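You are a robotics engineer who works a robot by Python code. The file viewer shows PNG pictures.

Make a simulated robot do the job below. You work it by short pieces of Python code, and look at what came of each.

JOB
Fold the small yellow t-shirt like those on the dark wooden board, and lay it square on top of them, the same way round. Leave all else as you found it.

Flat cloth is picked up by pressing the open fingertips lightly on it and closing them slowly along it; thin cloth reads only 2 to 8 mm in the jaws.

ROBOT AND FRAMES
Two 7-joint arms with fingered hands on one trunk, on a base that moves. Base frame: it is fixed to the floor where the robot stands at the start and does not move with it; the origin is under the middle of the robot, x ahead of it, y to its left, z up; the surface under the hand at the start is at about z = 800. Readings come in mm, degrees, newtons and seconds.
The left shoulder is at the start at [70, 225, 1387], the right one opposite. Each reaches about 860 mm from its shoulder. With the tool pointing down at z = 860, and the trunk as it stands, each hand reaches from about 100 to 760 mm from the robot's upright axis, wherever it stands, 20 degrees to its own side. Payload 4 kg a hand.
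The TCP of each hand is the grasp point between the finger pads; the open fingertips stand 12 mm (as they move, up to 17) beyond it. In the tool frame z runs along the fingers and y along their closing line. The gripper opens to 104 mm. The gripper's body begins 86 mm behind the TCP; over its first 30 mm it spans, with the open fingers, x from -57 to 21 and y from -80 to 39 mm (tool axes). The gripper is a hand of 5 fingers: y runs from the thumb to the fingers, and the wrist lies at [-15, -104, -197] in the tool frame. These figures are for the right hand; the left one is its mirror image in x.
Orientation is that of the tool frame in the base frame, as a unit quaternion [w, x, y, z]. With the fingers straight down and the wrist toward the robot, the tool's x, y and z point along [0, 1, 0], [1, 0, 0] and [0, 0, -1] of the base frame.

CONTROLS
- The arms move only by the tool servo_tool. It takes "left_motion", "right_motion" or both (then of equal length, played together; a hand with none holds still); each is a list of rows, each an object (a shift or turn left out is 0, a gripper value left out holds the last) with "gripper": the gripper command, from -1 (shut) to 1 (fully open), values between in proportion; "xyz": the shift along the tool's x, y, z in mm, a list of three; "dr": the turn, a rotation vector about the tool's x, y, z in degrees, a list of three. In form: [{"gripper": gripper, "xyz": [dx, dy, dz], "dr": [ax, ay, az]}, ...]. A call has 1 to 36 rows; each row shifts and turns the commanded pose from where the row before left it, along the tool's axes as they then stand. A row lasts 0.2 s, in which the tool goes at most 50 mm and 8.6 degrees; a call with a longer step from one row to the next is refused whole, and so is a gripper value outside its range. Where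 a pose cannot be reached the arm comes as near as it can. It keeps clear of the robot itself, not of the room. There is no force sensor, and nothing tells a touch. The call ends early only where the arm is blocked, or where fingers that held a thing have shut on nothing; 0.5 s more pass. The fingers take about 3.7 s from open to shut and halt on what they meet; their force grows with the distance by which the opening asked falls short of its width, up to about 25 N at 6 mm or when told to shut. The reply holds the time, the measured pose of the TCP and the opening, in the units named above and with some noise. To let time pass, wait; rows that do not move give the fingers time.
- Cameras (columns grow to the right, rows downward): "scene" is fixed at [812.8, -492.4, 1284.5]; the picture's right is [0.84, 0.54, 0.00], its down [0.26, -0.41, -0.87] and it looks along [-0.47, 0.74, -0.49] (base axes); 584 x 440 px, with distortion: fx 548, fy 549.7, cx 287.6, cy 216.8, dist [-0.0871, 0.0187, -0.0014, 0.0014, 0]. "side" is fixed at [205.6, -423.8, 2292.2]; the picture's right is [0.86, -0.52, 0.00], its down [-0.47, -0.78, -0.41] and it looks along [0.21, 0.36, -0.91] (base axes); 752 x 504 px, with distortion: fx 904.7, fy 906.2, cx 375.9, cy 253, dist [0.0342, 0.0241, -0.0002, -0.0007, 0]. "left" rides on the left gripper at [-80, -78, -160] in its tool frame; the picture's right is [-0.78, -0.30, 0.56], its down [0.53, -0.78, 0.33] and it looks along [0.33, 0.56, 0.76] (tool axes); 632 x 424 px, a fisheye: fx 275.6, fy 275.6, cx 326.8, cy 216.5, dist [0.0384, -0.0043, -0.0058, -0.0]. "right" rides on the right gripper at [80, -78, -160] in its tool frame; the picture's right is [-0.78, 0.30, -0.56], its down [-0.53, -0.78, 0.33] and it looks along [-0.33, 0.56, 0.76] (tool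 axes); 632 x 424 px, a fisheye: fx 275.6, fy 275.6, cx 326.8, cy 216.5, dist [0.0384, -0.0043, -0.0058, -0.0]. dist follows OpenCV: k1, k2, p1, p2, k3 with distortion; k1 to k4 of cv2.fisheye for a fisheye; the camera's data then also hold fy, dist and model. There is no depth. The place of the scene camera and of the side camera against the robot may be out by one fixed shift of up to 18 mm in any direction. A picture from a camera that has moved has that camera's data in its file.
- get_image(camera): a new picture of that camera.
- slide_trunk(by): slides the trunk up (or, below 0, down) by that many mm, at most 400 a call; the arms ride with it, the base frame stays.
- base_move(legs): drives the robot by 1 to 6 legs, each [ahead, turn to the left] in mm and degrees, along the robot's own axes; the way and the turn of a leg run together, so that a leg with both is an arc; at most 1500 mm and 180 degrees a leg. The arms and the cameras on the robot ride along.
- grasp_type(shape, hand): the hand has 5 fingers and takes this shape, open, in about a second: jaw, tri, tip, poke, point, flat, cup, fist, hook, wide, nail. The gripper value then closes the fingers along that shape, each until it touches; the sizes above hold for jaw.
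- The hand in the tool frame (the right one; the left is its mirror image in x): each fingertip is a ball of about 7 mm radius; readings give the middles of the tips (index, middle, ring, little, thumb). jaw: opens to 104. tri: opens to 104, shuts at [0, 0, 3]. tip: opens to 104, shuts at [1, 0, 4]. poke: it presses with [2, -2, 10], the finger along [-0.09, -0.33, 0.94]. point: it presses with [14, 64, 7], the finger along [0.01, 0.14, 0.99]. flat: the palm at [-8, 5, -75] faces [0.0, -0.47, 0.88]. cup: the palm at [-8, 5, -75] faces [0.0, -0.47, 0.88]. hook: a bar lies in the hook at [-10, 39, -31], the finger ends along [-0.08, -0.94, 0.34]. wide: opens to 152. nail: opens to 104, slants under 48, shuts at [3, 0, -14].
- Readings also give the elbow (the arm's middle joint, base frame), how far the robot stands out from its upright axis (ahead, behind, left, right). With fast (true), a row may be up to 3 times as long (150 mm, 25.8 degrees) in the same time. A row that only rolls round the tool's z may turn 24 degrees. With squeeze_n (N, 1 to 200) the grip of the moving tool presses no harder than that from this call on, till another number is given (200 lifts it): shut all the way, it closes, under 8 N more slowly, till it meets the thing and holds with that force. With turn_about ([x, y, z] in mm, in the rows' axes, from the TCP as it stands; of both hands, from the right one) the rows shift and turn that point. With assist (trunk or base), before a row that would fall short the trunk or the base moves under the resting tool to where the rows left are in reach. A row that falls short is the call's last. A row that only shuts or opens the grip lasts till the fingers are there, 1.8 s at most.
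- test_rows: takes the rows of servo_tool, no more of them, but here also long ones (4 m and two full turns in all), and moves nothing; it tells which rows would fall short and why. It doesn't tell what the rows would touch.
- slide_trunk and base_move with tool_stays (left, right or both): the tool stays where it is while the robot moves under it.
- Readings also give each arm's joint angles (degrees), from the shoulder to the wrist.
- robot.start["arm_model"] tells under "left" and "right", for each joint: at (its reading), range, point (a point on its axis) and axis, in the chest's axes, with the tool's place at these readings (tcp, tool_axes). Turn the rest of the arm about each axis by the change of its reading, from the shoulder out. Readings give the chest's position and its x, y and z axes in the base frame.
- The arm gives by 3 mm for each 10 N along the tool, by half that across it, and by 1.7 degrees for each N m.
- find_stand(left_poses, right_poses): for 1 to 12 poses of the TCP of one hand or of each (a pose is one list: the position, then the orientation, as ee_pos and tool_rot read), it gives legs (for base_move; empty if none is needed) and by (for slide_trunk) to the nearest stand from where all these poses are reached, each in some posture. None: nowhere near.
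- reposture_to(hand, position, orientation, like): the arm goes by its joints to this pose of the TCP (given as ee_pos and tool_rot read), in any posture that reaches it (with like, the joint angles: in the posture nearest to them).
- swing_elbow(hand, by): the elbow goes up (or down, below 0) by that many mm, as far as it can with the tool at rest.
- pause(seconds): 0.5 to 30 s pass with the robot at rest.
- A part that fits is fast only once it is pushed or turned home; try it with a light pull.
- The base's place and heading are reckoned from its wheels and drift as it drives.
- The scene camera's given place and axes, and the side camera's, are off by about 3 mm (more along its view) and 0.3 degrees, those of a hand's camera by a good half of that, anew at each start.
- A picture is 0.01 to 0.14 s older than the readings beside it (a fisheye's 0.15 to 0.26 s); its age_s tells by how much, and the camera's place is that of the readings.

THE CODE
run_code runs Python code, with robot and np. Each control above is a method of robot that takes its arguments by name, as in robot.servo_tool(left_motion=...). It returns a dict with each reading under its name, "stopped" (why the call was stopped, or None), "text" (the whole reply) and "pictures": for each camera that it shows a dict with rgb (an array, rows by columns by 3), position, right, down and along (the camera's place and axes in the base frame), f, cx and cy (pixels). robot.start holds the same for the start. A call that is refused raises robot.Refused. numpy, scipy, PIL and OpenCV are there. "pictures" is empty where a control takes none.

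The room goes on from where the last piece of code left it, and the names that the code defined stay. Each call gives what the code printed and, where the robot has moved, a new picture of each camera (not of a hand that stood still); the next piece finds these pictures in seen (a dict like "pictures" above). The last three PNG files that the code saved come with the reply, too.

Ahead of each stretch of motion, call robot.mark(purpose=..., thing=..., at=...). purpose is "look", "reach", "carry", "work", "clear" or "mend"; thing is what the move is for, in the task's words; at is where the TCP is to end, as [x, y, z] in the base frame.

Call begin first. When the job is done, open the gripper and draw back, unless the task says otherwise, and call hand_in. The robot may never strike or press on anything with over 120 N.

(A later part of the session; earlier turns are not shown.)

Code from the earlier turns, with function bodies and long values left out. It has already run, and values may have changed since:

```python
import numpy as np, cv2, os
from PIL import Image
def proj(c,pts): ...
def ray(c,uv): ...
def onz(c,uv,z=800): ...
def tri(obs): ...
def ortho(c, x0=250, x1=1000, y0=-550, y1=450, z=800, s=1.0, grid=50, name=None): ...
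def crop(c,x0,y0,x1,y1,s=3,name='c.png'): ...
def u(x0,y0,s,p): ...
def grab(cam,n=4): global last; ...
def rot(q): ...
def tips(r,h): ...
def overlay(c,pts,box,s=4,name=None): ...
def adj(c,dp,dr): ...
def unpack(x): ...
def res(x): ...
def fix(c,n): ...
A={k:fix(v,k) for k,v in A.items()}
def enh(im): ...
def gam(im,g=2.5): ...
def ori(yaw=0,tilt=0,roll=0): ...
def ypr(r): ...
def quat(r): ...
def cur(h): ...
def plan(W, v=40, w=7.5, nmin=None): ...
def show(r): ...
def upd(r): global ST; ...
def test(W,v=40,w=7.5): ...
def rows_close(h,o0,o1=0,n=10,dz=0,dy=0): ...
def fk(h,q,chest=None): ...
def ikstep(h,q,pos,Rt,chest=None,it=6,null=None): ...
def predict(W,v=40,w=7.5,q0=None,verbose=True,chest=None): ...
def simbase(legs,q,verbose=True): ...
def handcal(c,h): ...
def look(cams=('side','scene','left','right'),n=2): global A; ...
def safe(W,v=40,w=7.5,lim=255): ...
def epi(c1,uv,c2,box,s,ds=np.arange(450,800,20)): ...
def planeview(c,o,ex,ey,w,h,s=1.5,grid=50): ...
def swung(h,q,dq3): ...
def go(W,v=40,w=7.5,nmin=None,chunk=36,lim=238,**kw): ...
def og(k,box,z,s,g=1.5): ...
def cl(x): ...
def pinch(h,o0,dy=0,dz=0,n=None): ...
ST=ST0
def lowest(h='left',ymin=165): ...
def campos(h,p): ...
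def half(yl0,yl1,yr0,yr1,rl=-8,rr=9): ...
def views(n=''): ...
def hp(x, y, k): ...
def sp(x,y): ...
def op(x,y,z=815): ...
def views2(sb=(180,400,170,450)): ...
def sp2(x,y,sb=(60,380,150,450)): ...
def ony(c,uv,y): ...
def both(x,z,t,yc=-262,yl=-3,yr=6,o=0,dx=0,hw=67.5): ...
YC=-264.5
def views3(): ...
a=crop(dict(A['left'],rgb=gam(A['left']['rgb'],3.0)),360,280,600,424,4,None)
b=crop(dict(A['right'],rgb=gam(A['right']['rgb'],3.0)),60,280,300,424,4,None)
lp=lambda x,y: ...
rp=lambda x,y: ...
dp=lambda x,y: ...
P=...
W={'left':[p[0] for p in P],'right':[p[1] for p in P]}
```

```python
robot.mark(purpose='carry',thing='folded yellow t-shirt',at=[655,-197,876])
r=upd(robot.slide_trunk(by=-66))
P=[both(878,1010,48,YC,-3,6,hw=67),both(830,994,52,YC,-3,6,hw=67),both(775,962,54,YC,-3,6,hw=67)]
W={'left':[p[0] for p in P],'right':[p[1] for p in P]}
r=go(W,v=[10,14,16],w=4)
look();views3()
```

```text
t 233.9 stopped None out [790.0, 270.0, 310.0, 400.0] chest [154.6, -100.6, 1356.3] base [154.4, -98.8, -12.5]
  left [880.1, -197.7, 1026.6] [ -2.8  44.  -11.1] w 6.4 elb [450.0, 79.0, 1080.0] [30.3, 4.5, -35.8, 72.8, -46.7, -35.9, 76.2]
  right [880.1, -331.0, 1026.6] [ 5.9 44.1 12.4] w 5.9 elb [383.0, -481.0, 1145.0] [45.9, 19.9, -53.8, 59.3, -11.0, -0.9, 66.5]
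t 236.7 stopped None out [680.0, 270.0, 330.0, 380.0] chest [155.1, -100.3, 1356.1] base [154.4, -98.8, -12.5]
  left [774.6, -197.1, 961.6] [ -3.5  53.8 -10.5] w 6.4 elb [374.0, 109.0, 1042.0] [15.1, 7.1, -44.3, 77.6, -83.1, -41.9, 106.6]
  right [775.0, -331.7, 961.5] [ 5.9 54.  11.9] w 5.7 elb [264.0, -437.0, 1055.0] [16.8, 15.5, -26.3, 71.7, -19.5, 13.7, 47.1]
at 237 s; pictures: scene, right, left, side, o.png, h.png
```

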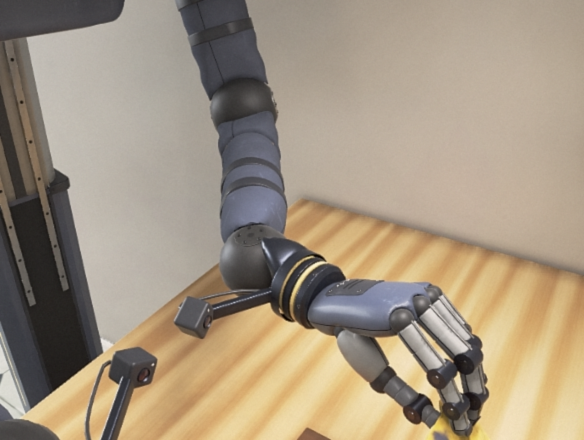

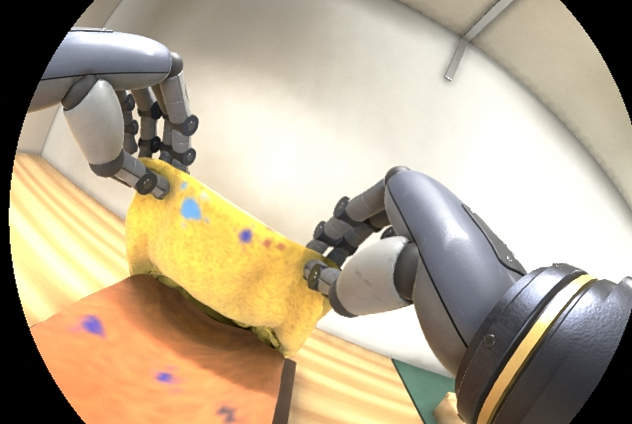

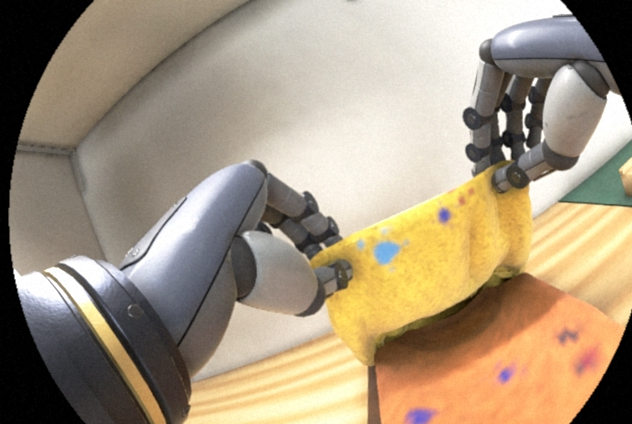

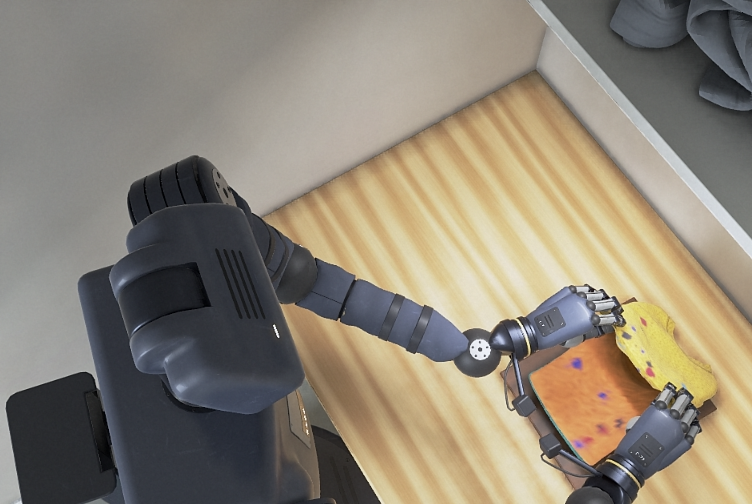

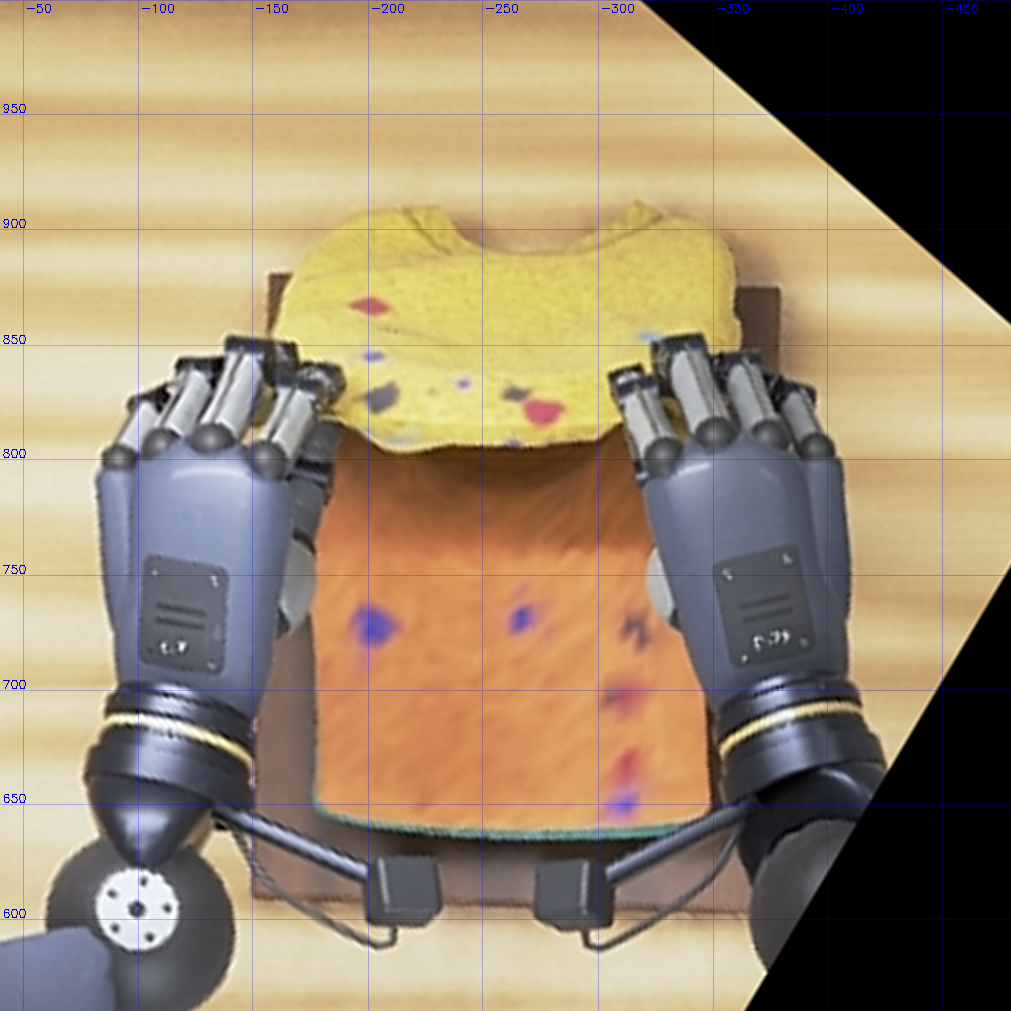

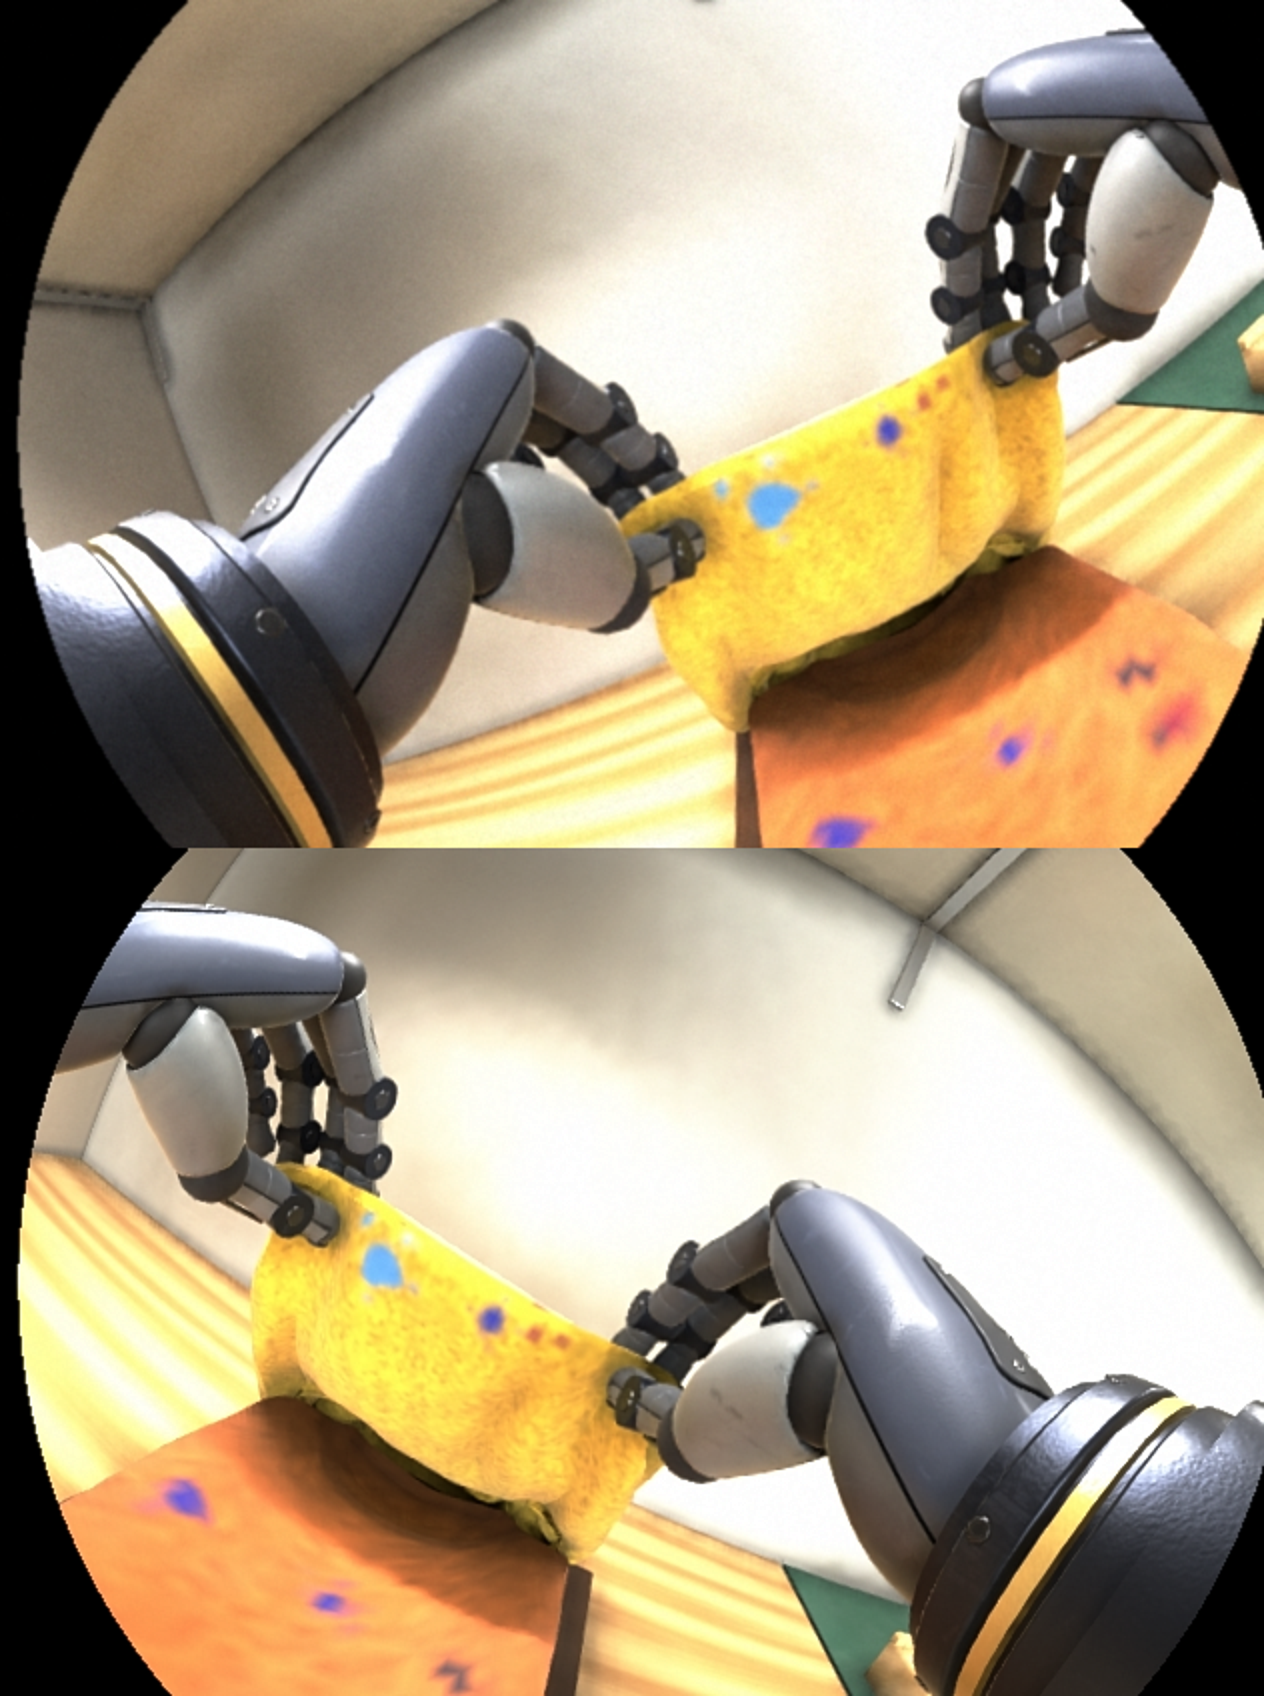

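```python
a=crop(dict(A['left'],rgb=gam(A['left']['rgb'],0.7)),340,240,560,380,6,None);b=crop(dict(A['right'],rgb=gam(A['right']['rgb'],0.7)),110,240,330,380,6,None)
Image.fromarray(np.vstack([a,b])).save('h.png')
```

```text
at 237 s; pictures: h.png
```

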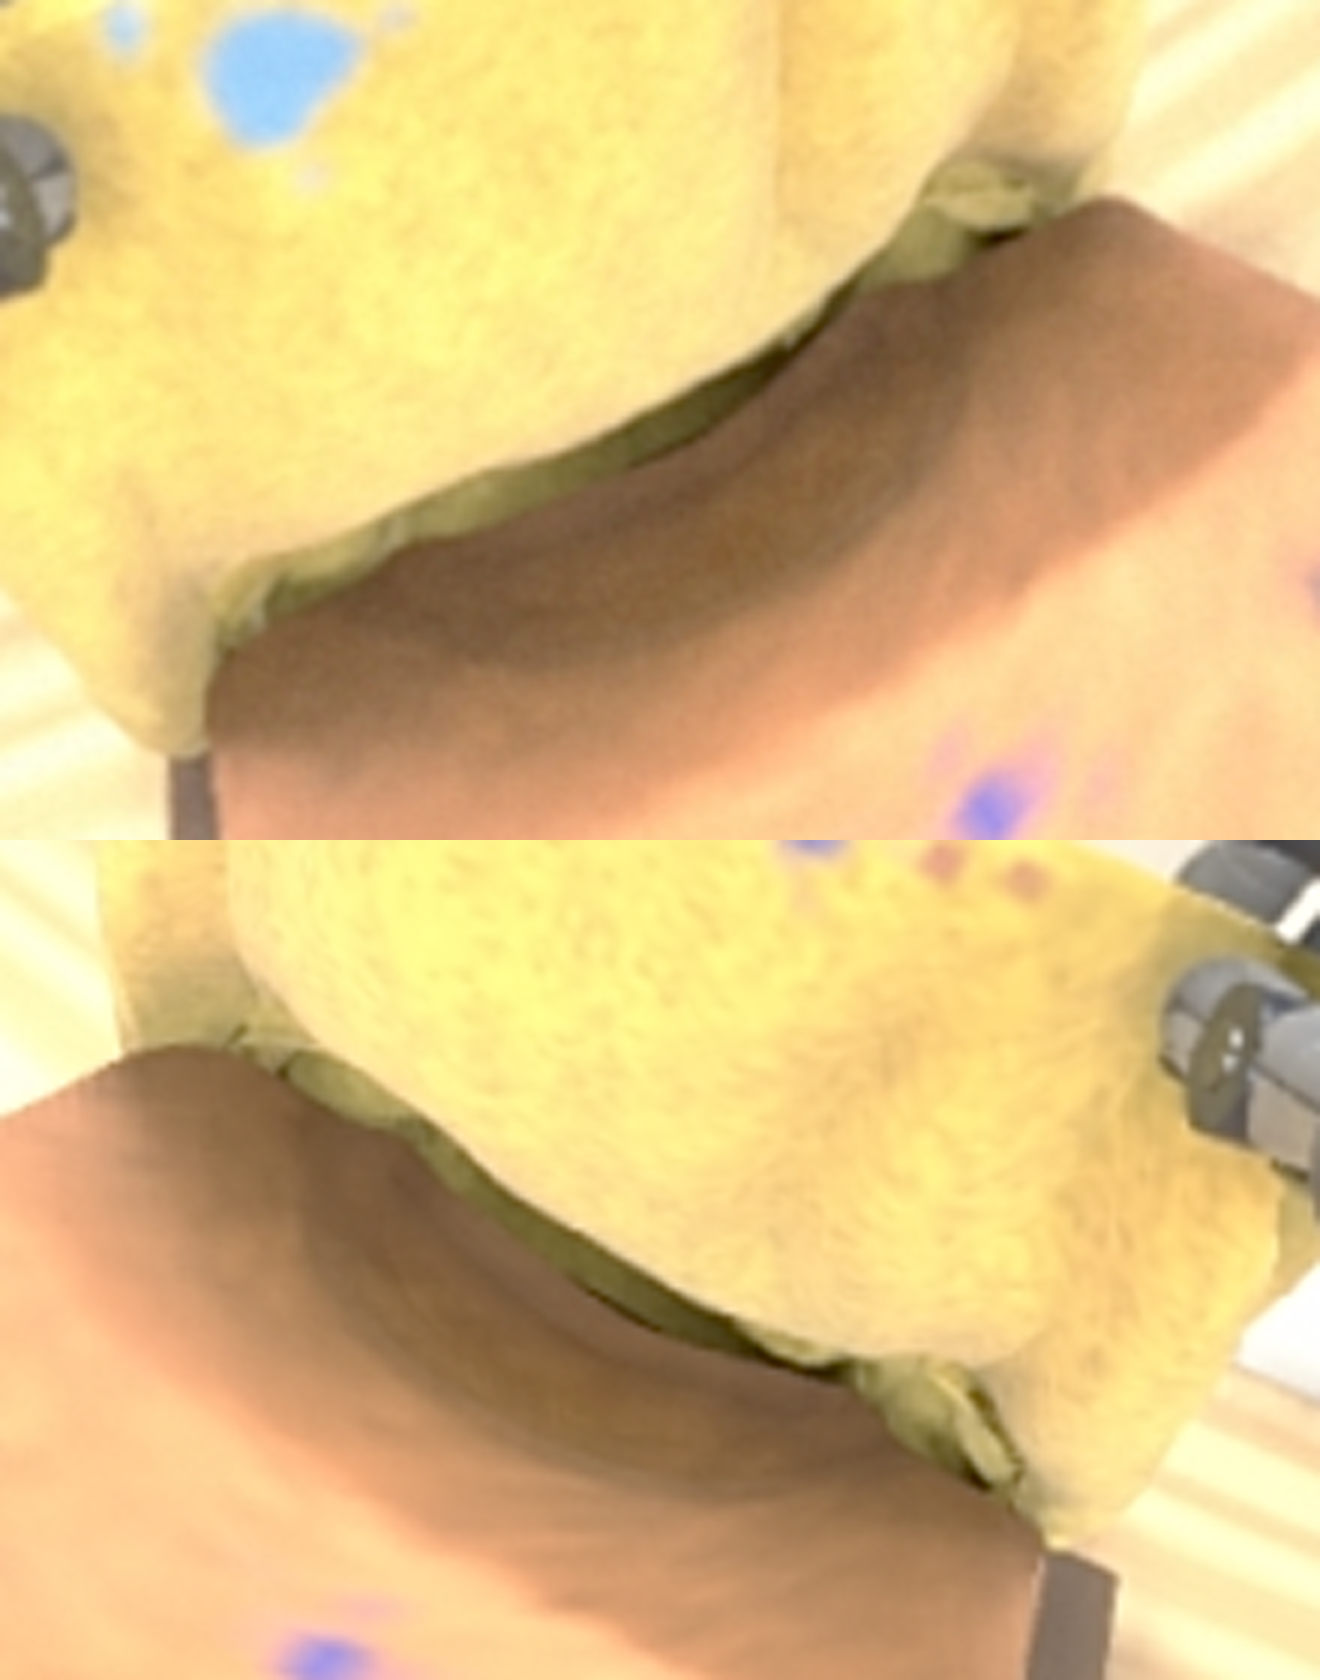

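```python
P=[both(720,920,55,YC,-3,6,hw=67),both(675,888,55,YC,-3,6,hw=67)]
W={'left':[p[0] for p in P],'right':[p[1] for p in P]}
r=go(W,v=[16,13],w=4)
look();views3()
```

```text
t 239.3 stopped None out [590.0, 270.0, 330.0, 360.0] chest [154.9, -100.5, 1356.1] base [154.4, -98.8, -12.5]
  left [674.7, -198.4, 887.8] [ -3.   55.3 -11.3] w 6.4 elb [325.0, 118.0, 1030.0] [6.5, 7.2, -53.4, 72.6, -98.3, -54.0, 122.4]
  right [674.9, -331.7, 887.9] [ 5.8 54.8 12. ] w 5.7 elb [180.0, -411.0, 1034.0] [0.6, 13.9, -18.4, 73.7, -19.1, 25.9, 38.1]
at 239 s; pictures: scene, right, left, side, o.png, h.png
```

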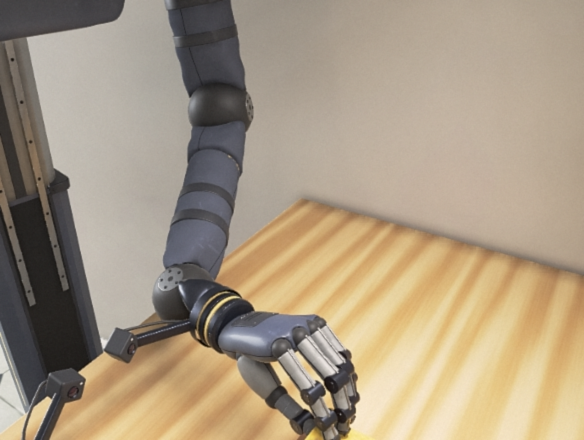

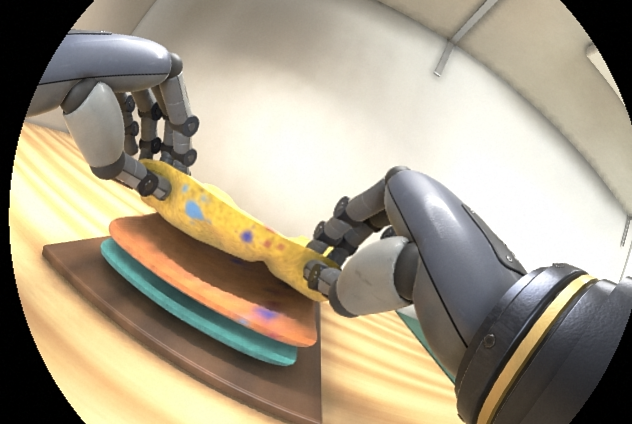

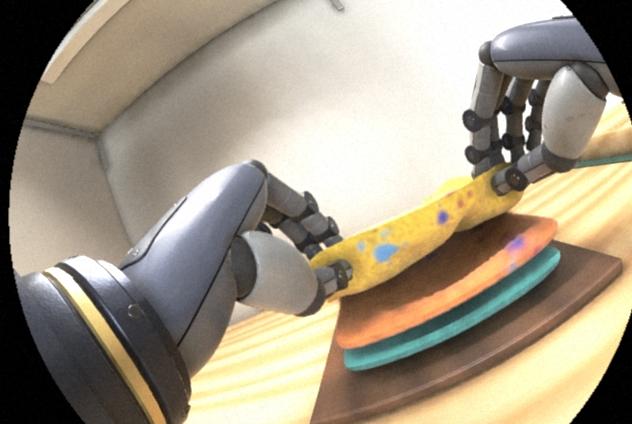

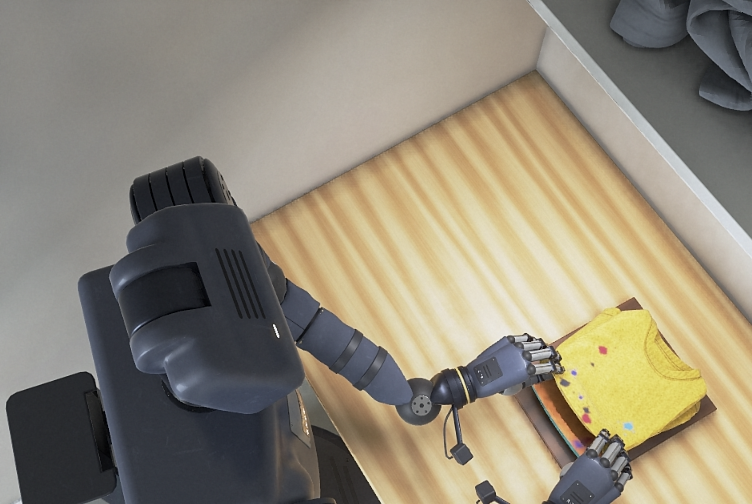

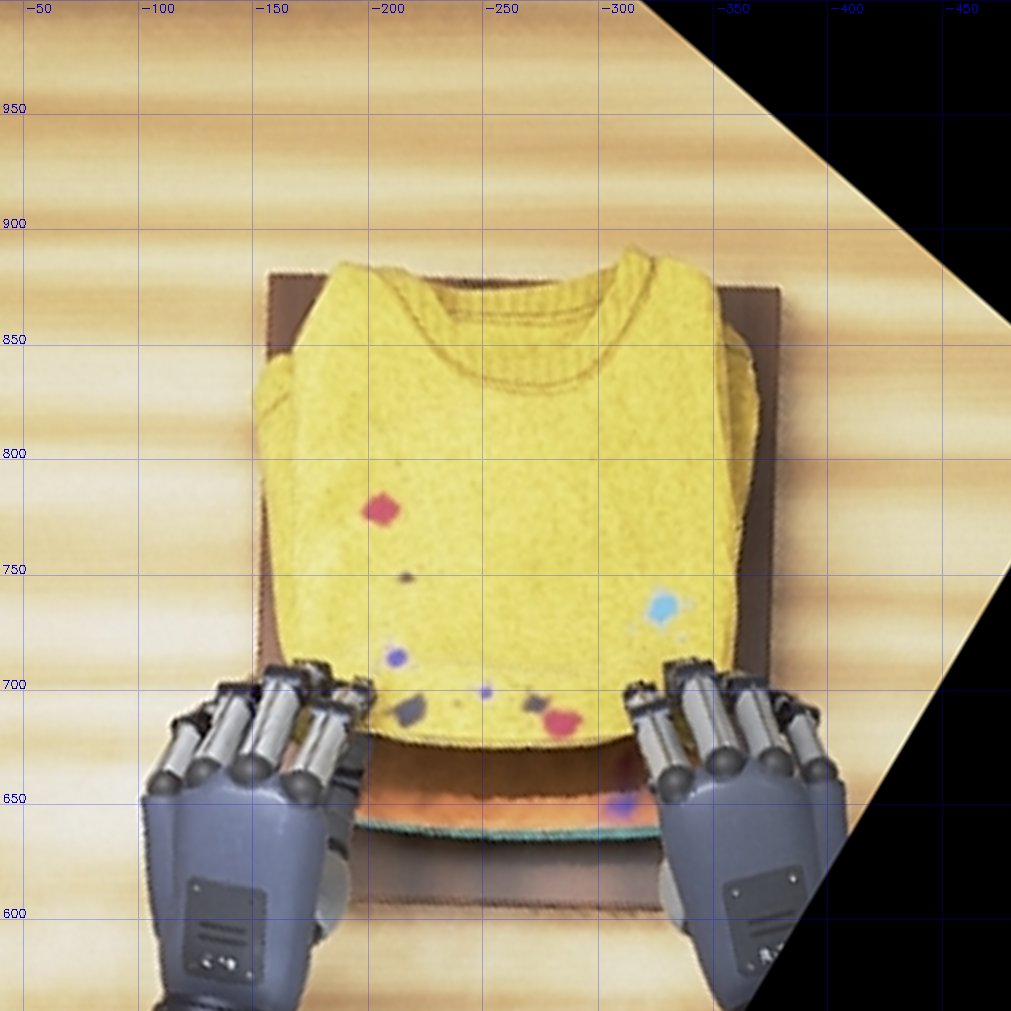

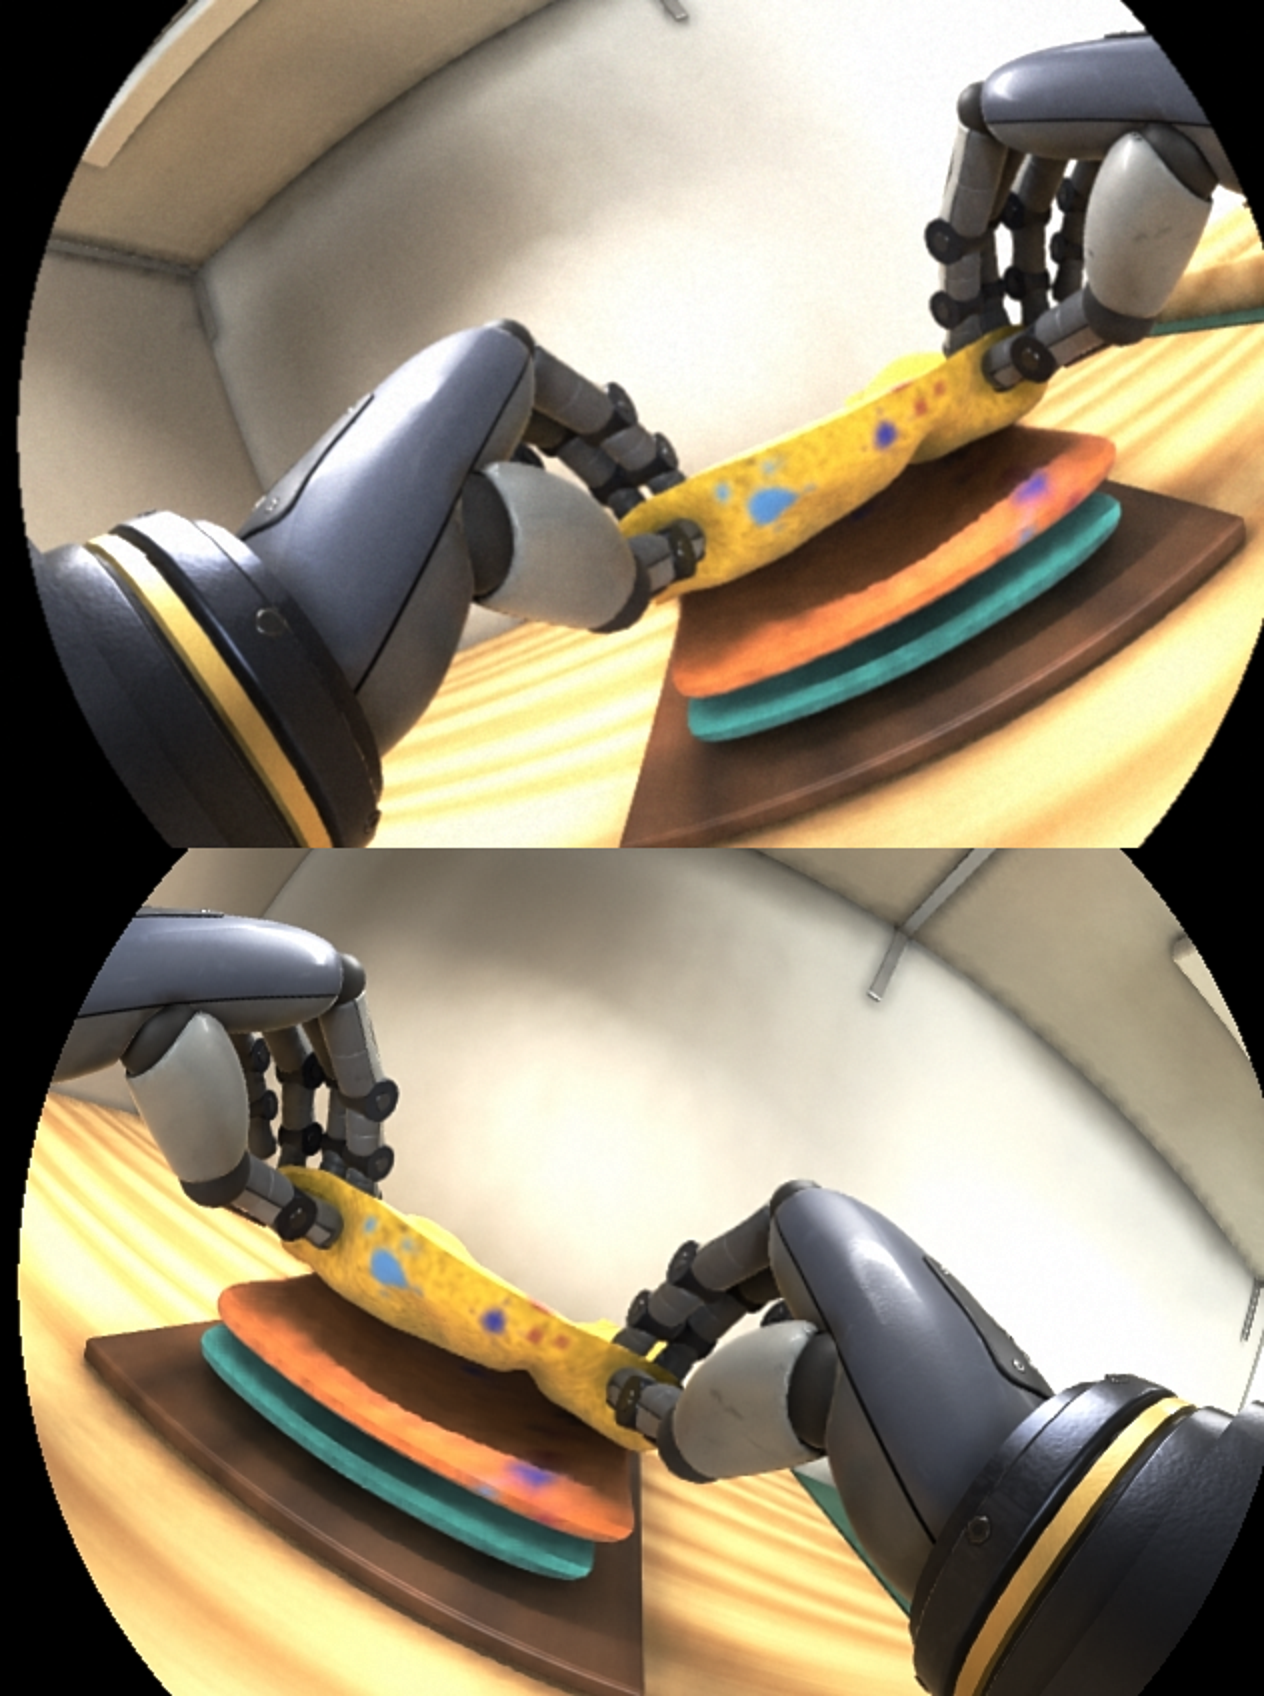

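```python
robot.mark(purpose='carry',thing='folded yellow t-shirt',at=[651,-196,875])
P=[both(651,875,55,YC+1.5,-3,6,hw=67,dx=1)]
W={'left':[p[0] for p in P],'right':[p[1] for p in P]}
r=go(W,v=8,w=4)
print(tips(r,'left').round(1));print(tips(r,'right').round(1))
look();views3()
Image.fromarray(og('side',(580,930,-420,-100),875,3,1.0)).save('o.png')
```

```text
t 240.8 stopped None out [560.0, 270.0, 330.0, 370.0] chest [154.8, -100.4, 1356.1] base [154.4, -98.8, -12.5]
  left [651.9, -195.7, 875.0] [ -2.9  54.8 -11. ] w 6.4 elb [312.0, 121.0, 1029.0] [4.4, 7.2, -54.6, 72.3, -99.6, -56.2, 123.5]
  right [650.3, -330.3, 874.9] [ 6.3 54.8 12. ] w 5.7 elb [162.0, -409.0, 1034.0] [-2.6, 14.2, -17.6, 74.2, -18.8, 28.5, 36.8]
[[ 662.  -202.4  882.6]
 [ 664.1 -186.6  880.3]
 [ 660.4 -170.1  875.8]
 [ 655.6 -153.   882.5]
 [ 649.  -198.7  869.1]]
[[ 658.1 -321.8  882. ]
 [ 661.5 -339.2  879.6]
 [ 660.  -356.5  874.5]
 [ 656.9 -373.7  880.5]
 [ 648.5 -328.4  871.5]]
at 241 s; pictures: scene, right, left, side, h.png, o.png
```

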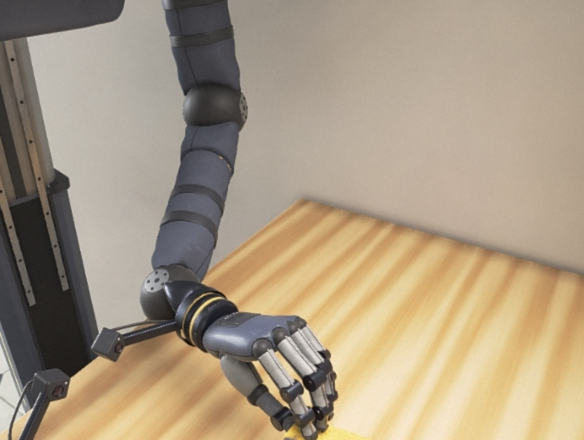

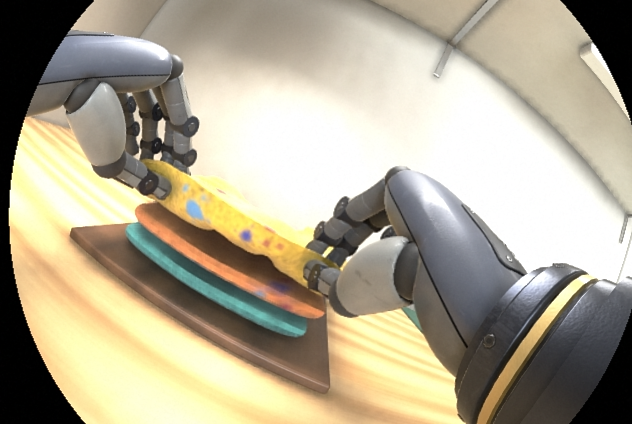

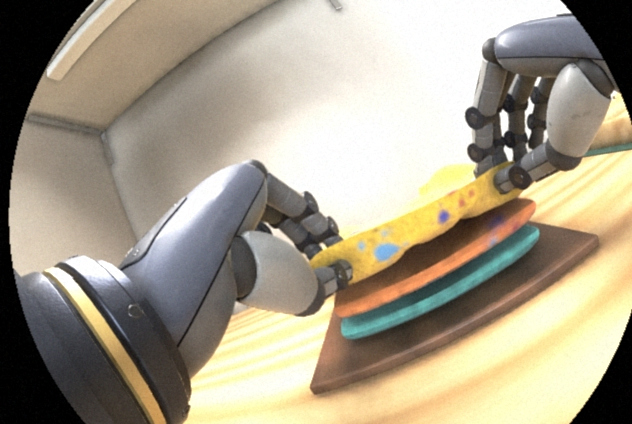

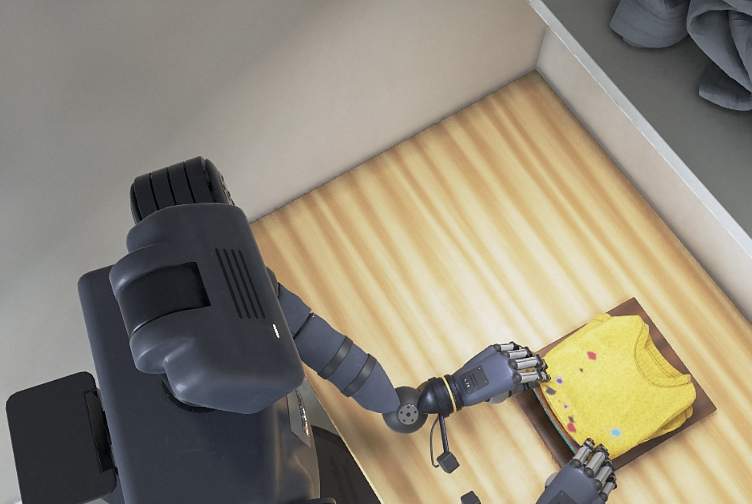

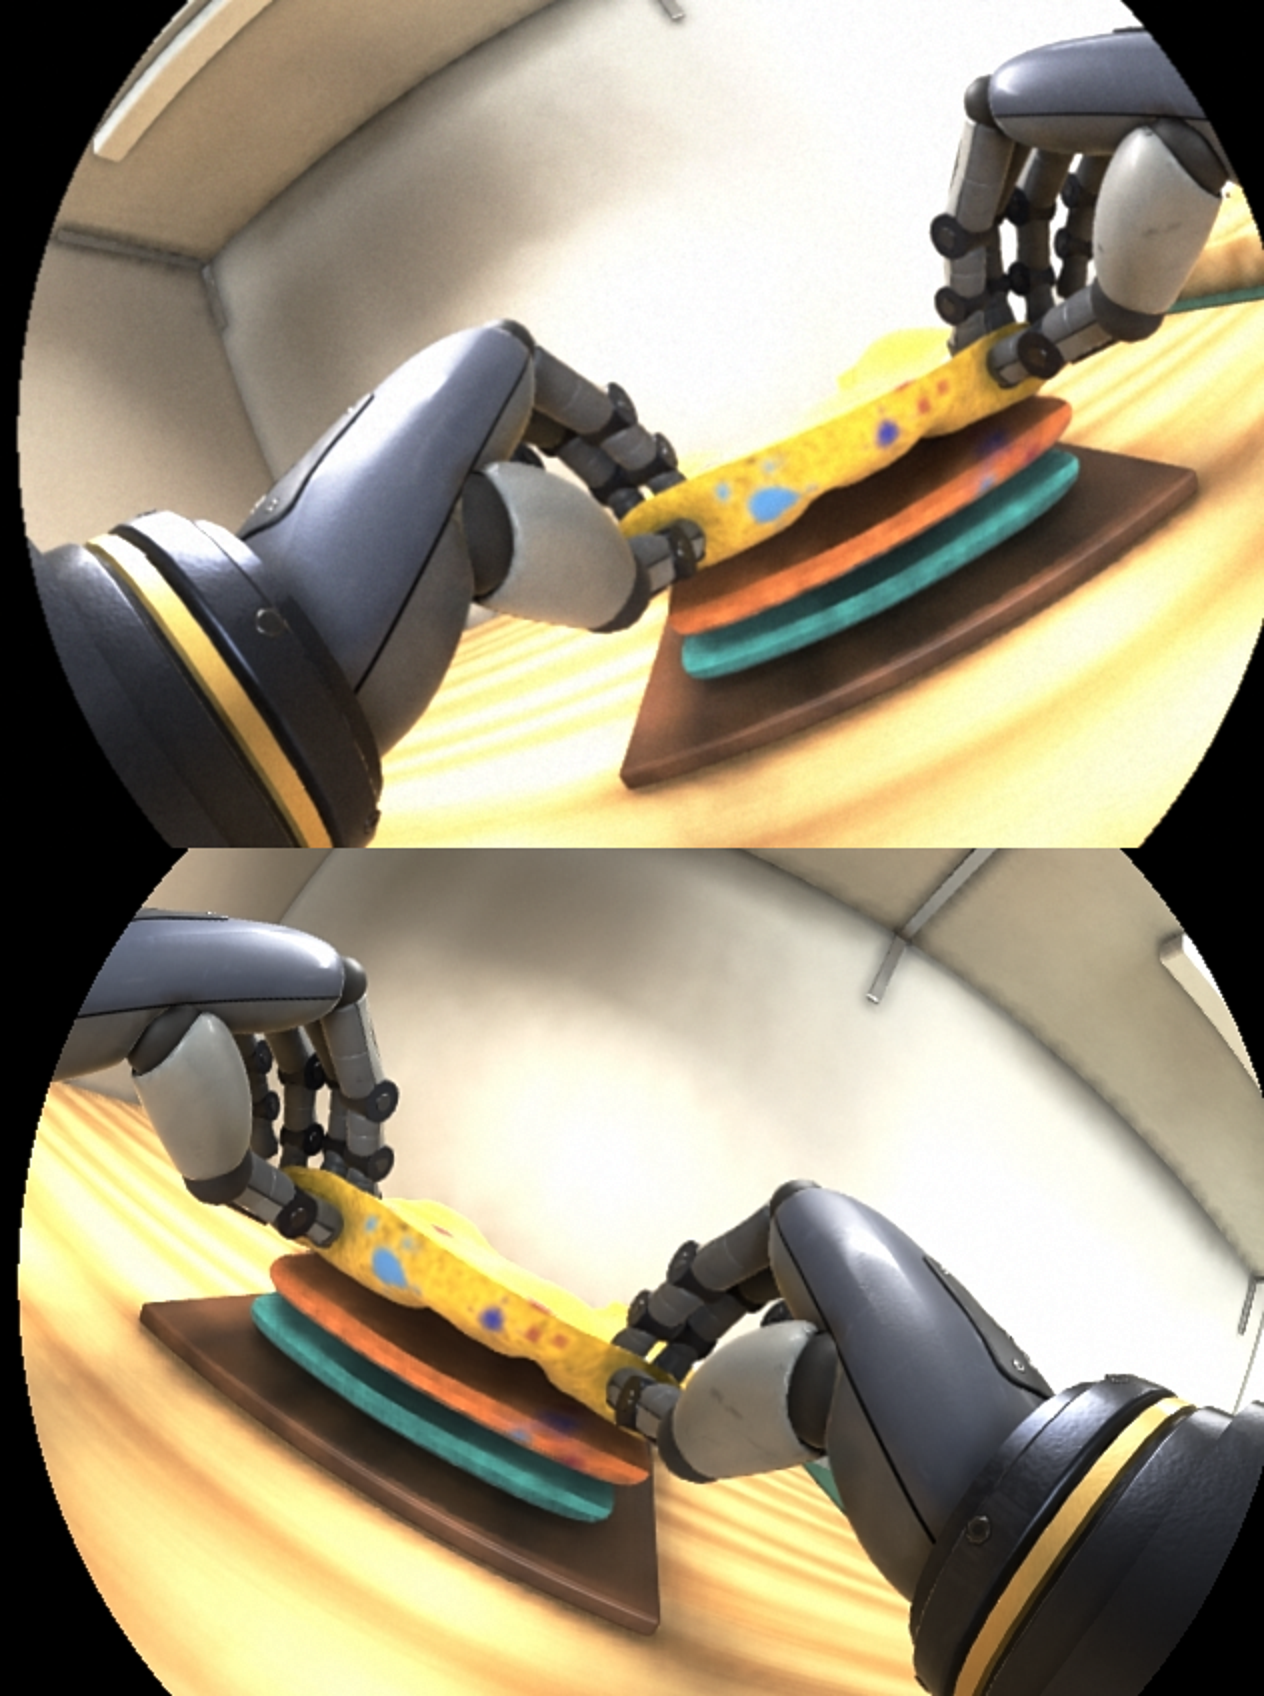

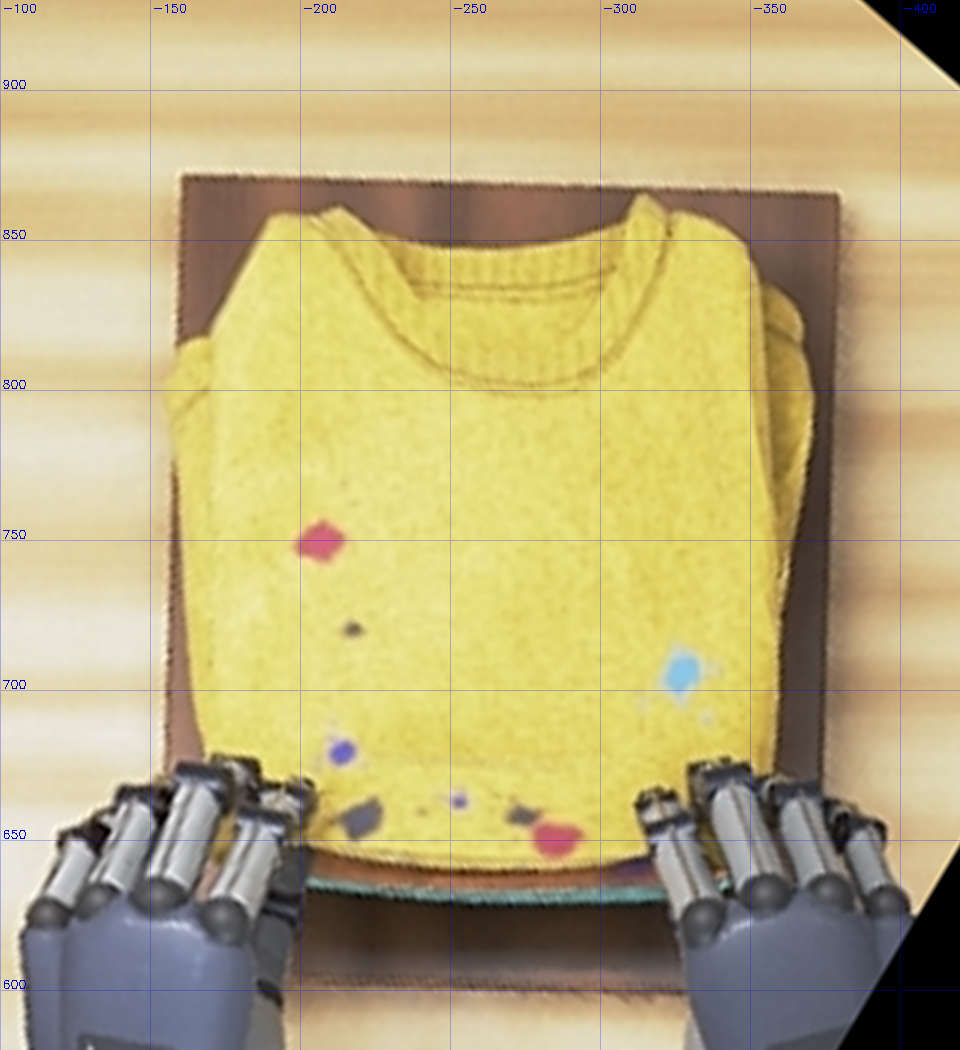

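```python
robot.mark(purpose='clear',thing='folded yellow t-shirt',at=[595,-190,905])
P=[both(651,875,55,YC+1.5,-3,6,hw=67,dx=1,o=24),both(632,879,55,YC+1.5,-3,6,hw=67,dx=1,o=40),both(595,905,50,YC+1.5,-3,6,hw=72,dx=1,o=44)]
W={'left':[p[0] for p in P],'right':[p[1] for p in P]}
r=go(W,v=20,w=4,nmin=[4,4,3])
look();views3()
Image.fromarray(og('side',(580,930,-420,-100),872,3,1.0)).save('o.png')
```

```text
t 244.0 stopped None out [520.0, 270.0, 340.0, 410.0] chest [155.3, -100.5, 1356.5] base [154.4, -98.8, -12.5]
  left [596.6, -191.0, 904.7] [ -3.1  50.1 -10.7] w 42.1 elb [263.0, 146.0, 1029.0] [-5.0, 9.5, -53.4, 89.1, -93.7, -54.6, 109.3]
  right [593.9, -335.2, 904.7] [ 5.9 50.4 11.9] w 42.4 elb [95.0, -433.0, 1051.0] [-13.9, 20.9, -16.8, 93.2, -20.3, 17.5, 42.0]
at 244 s; pictures: scene, right, left, side, h.png, o.png
```

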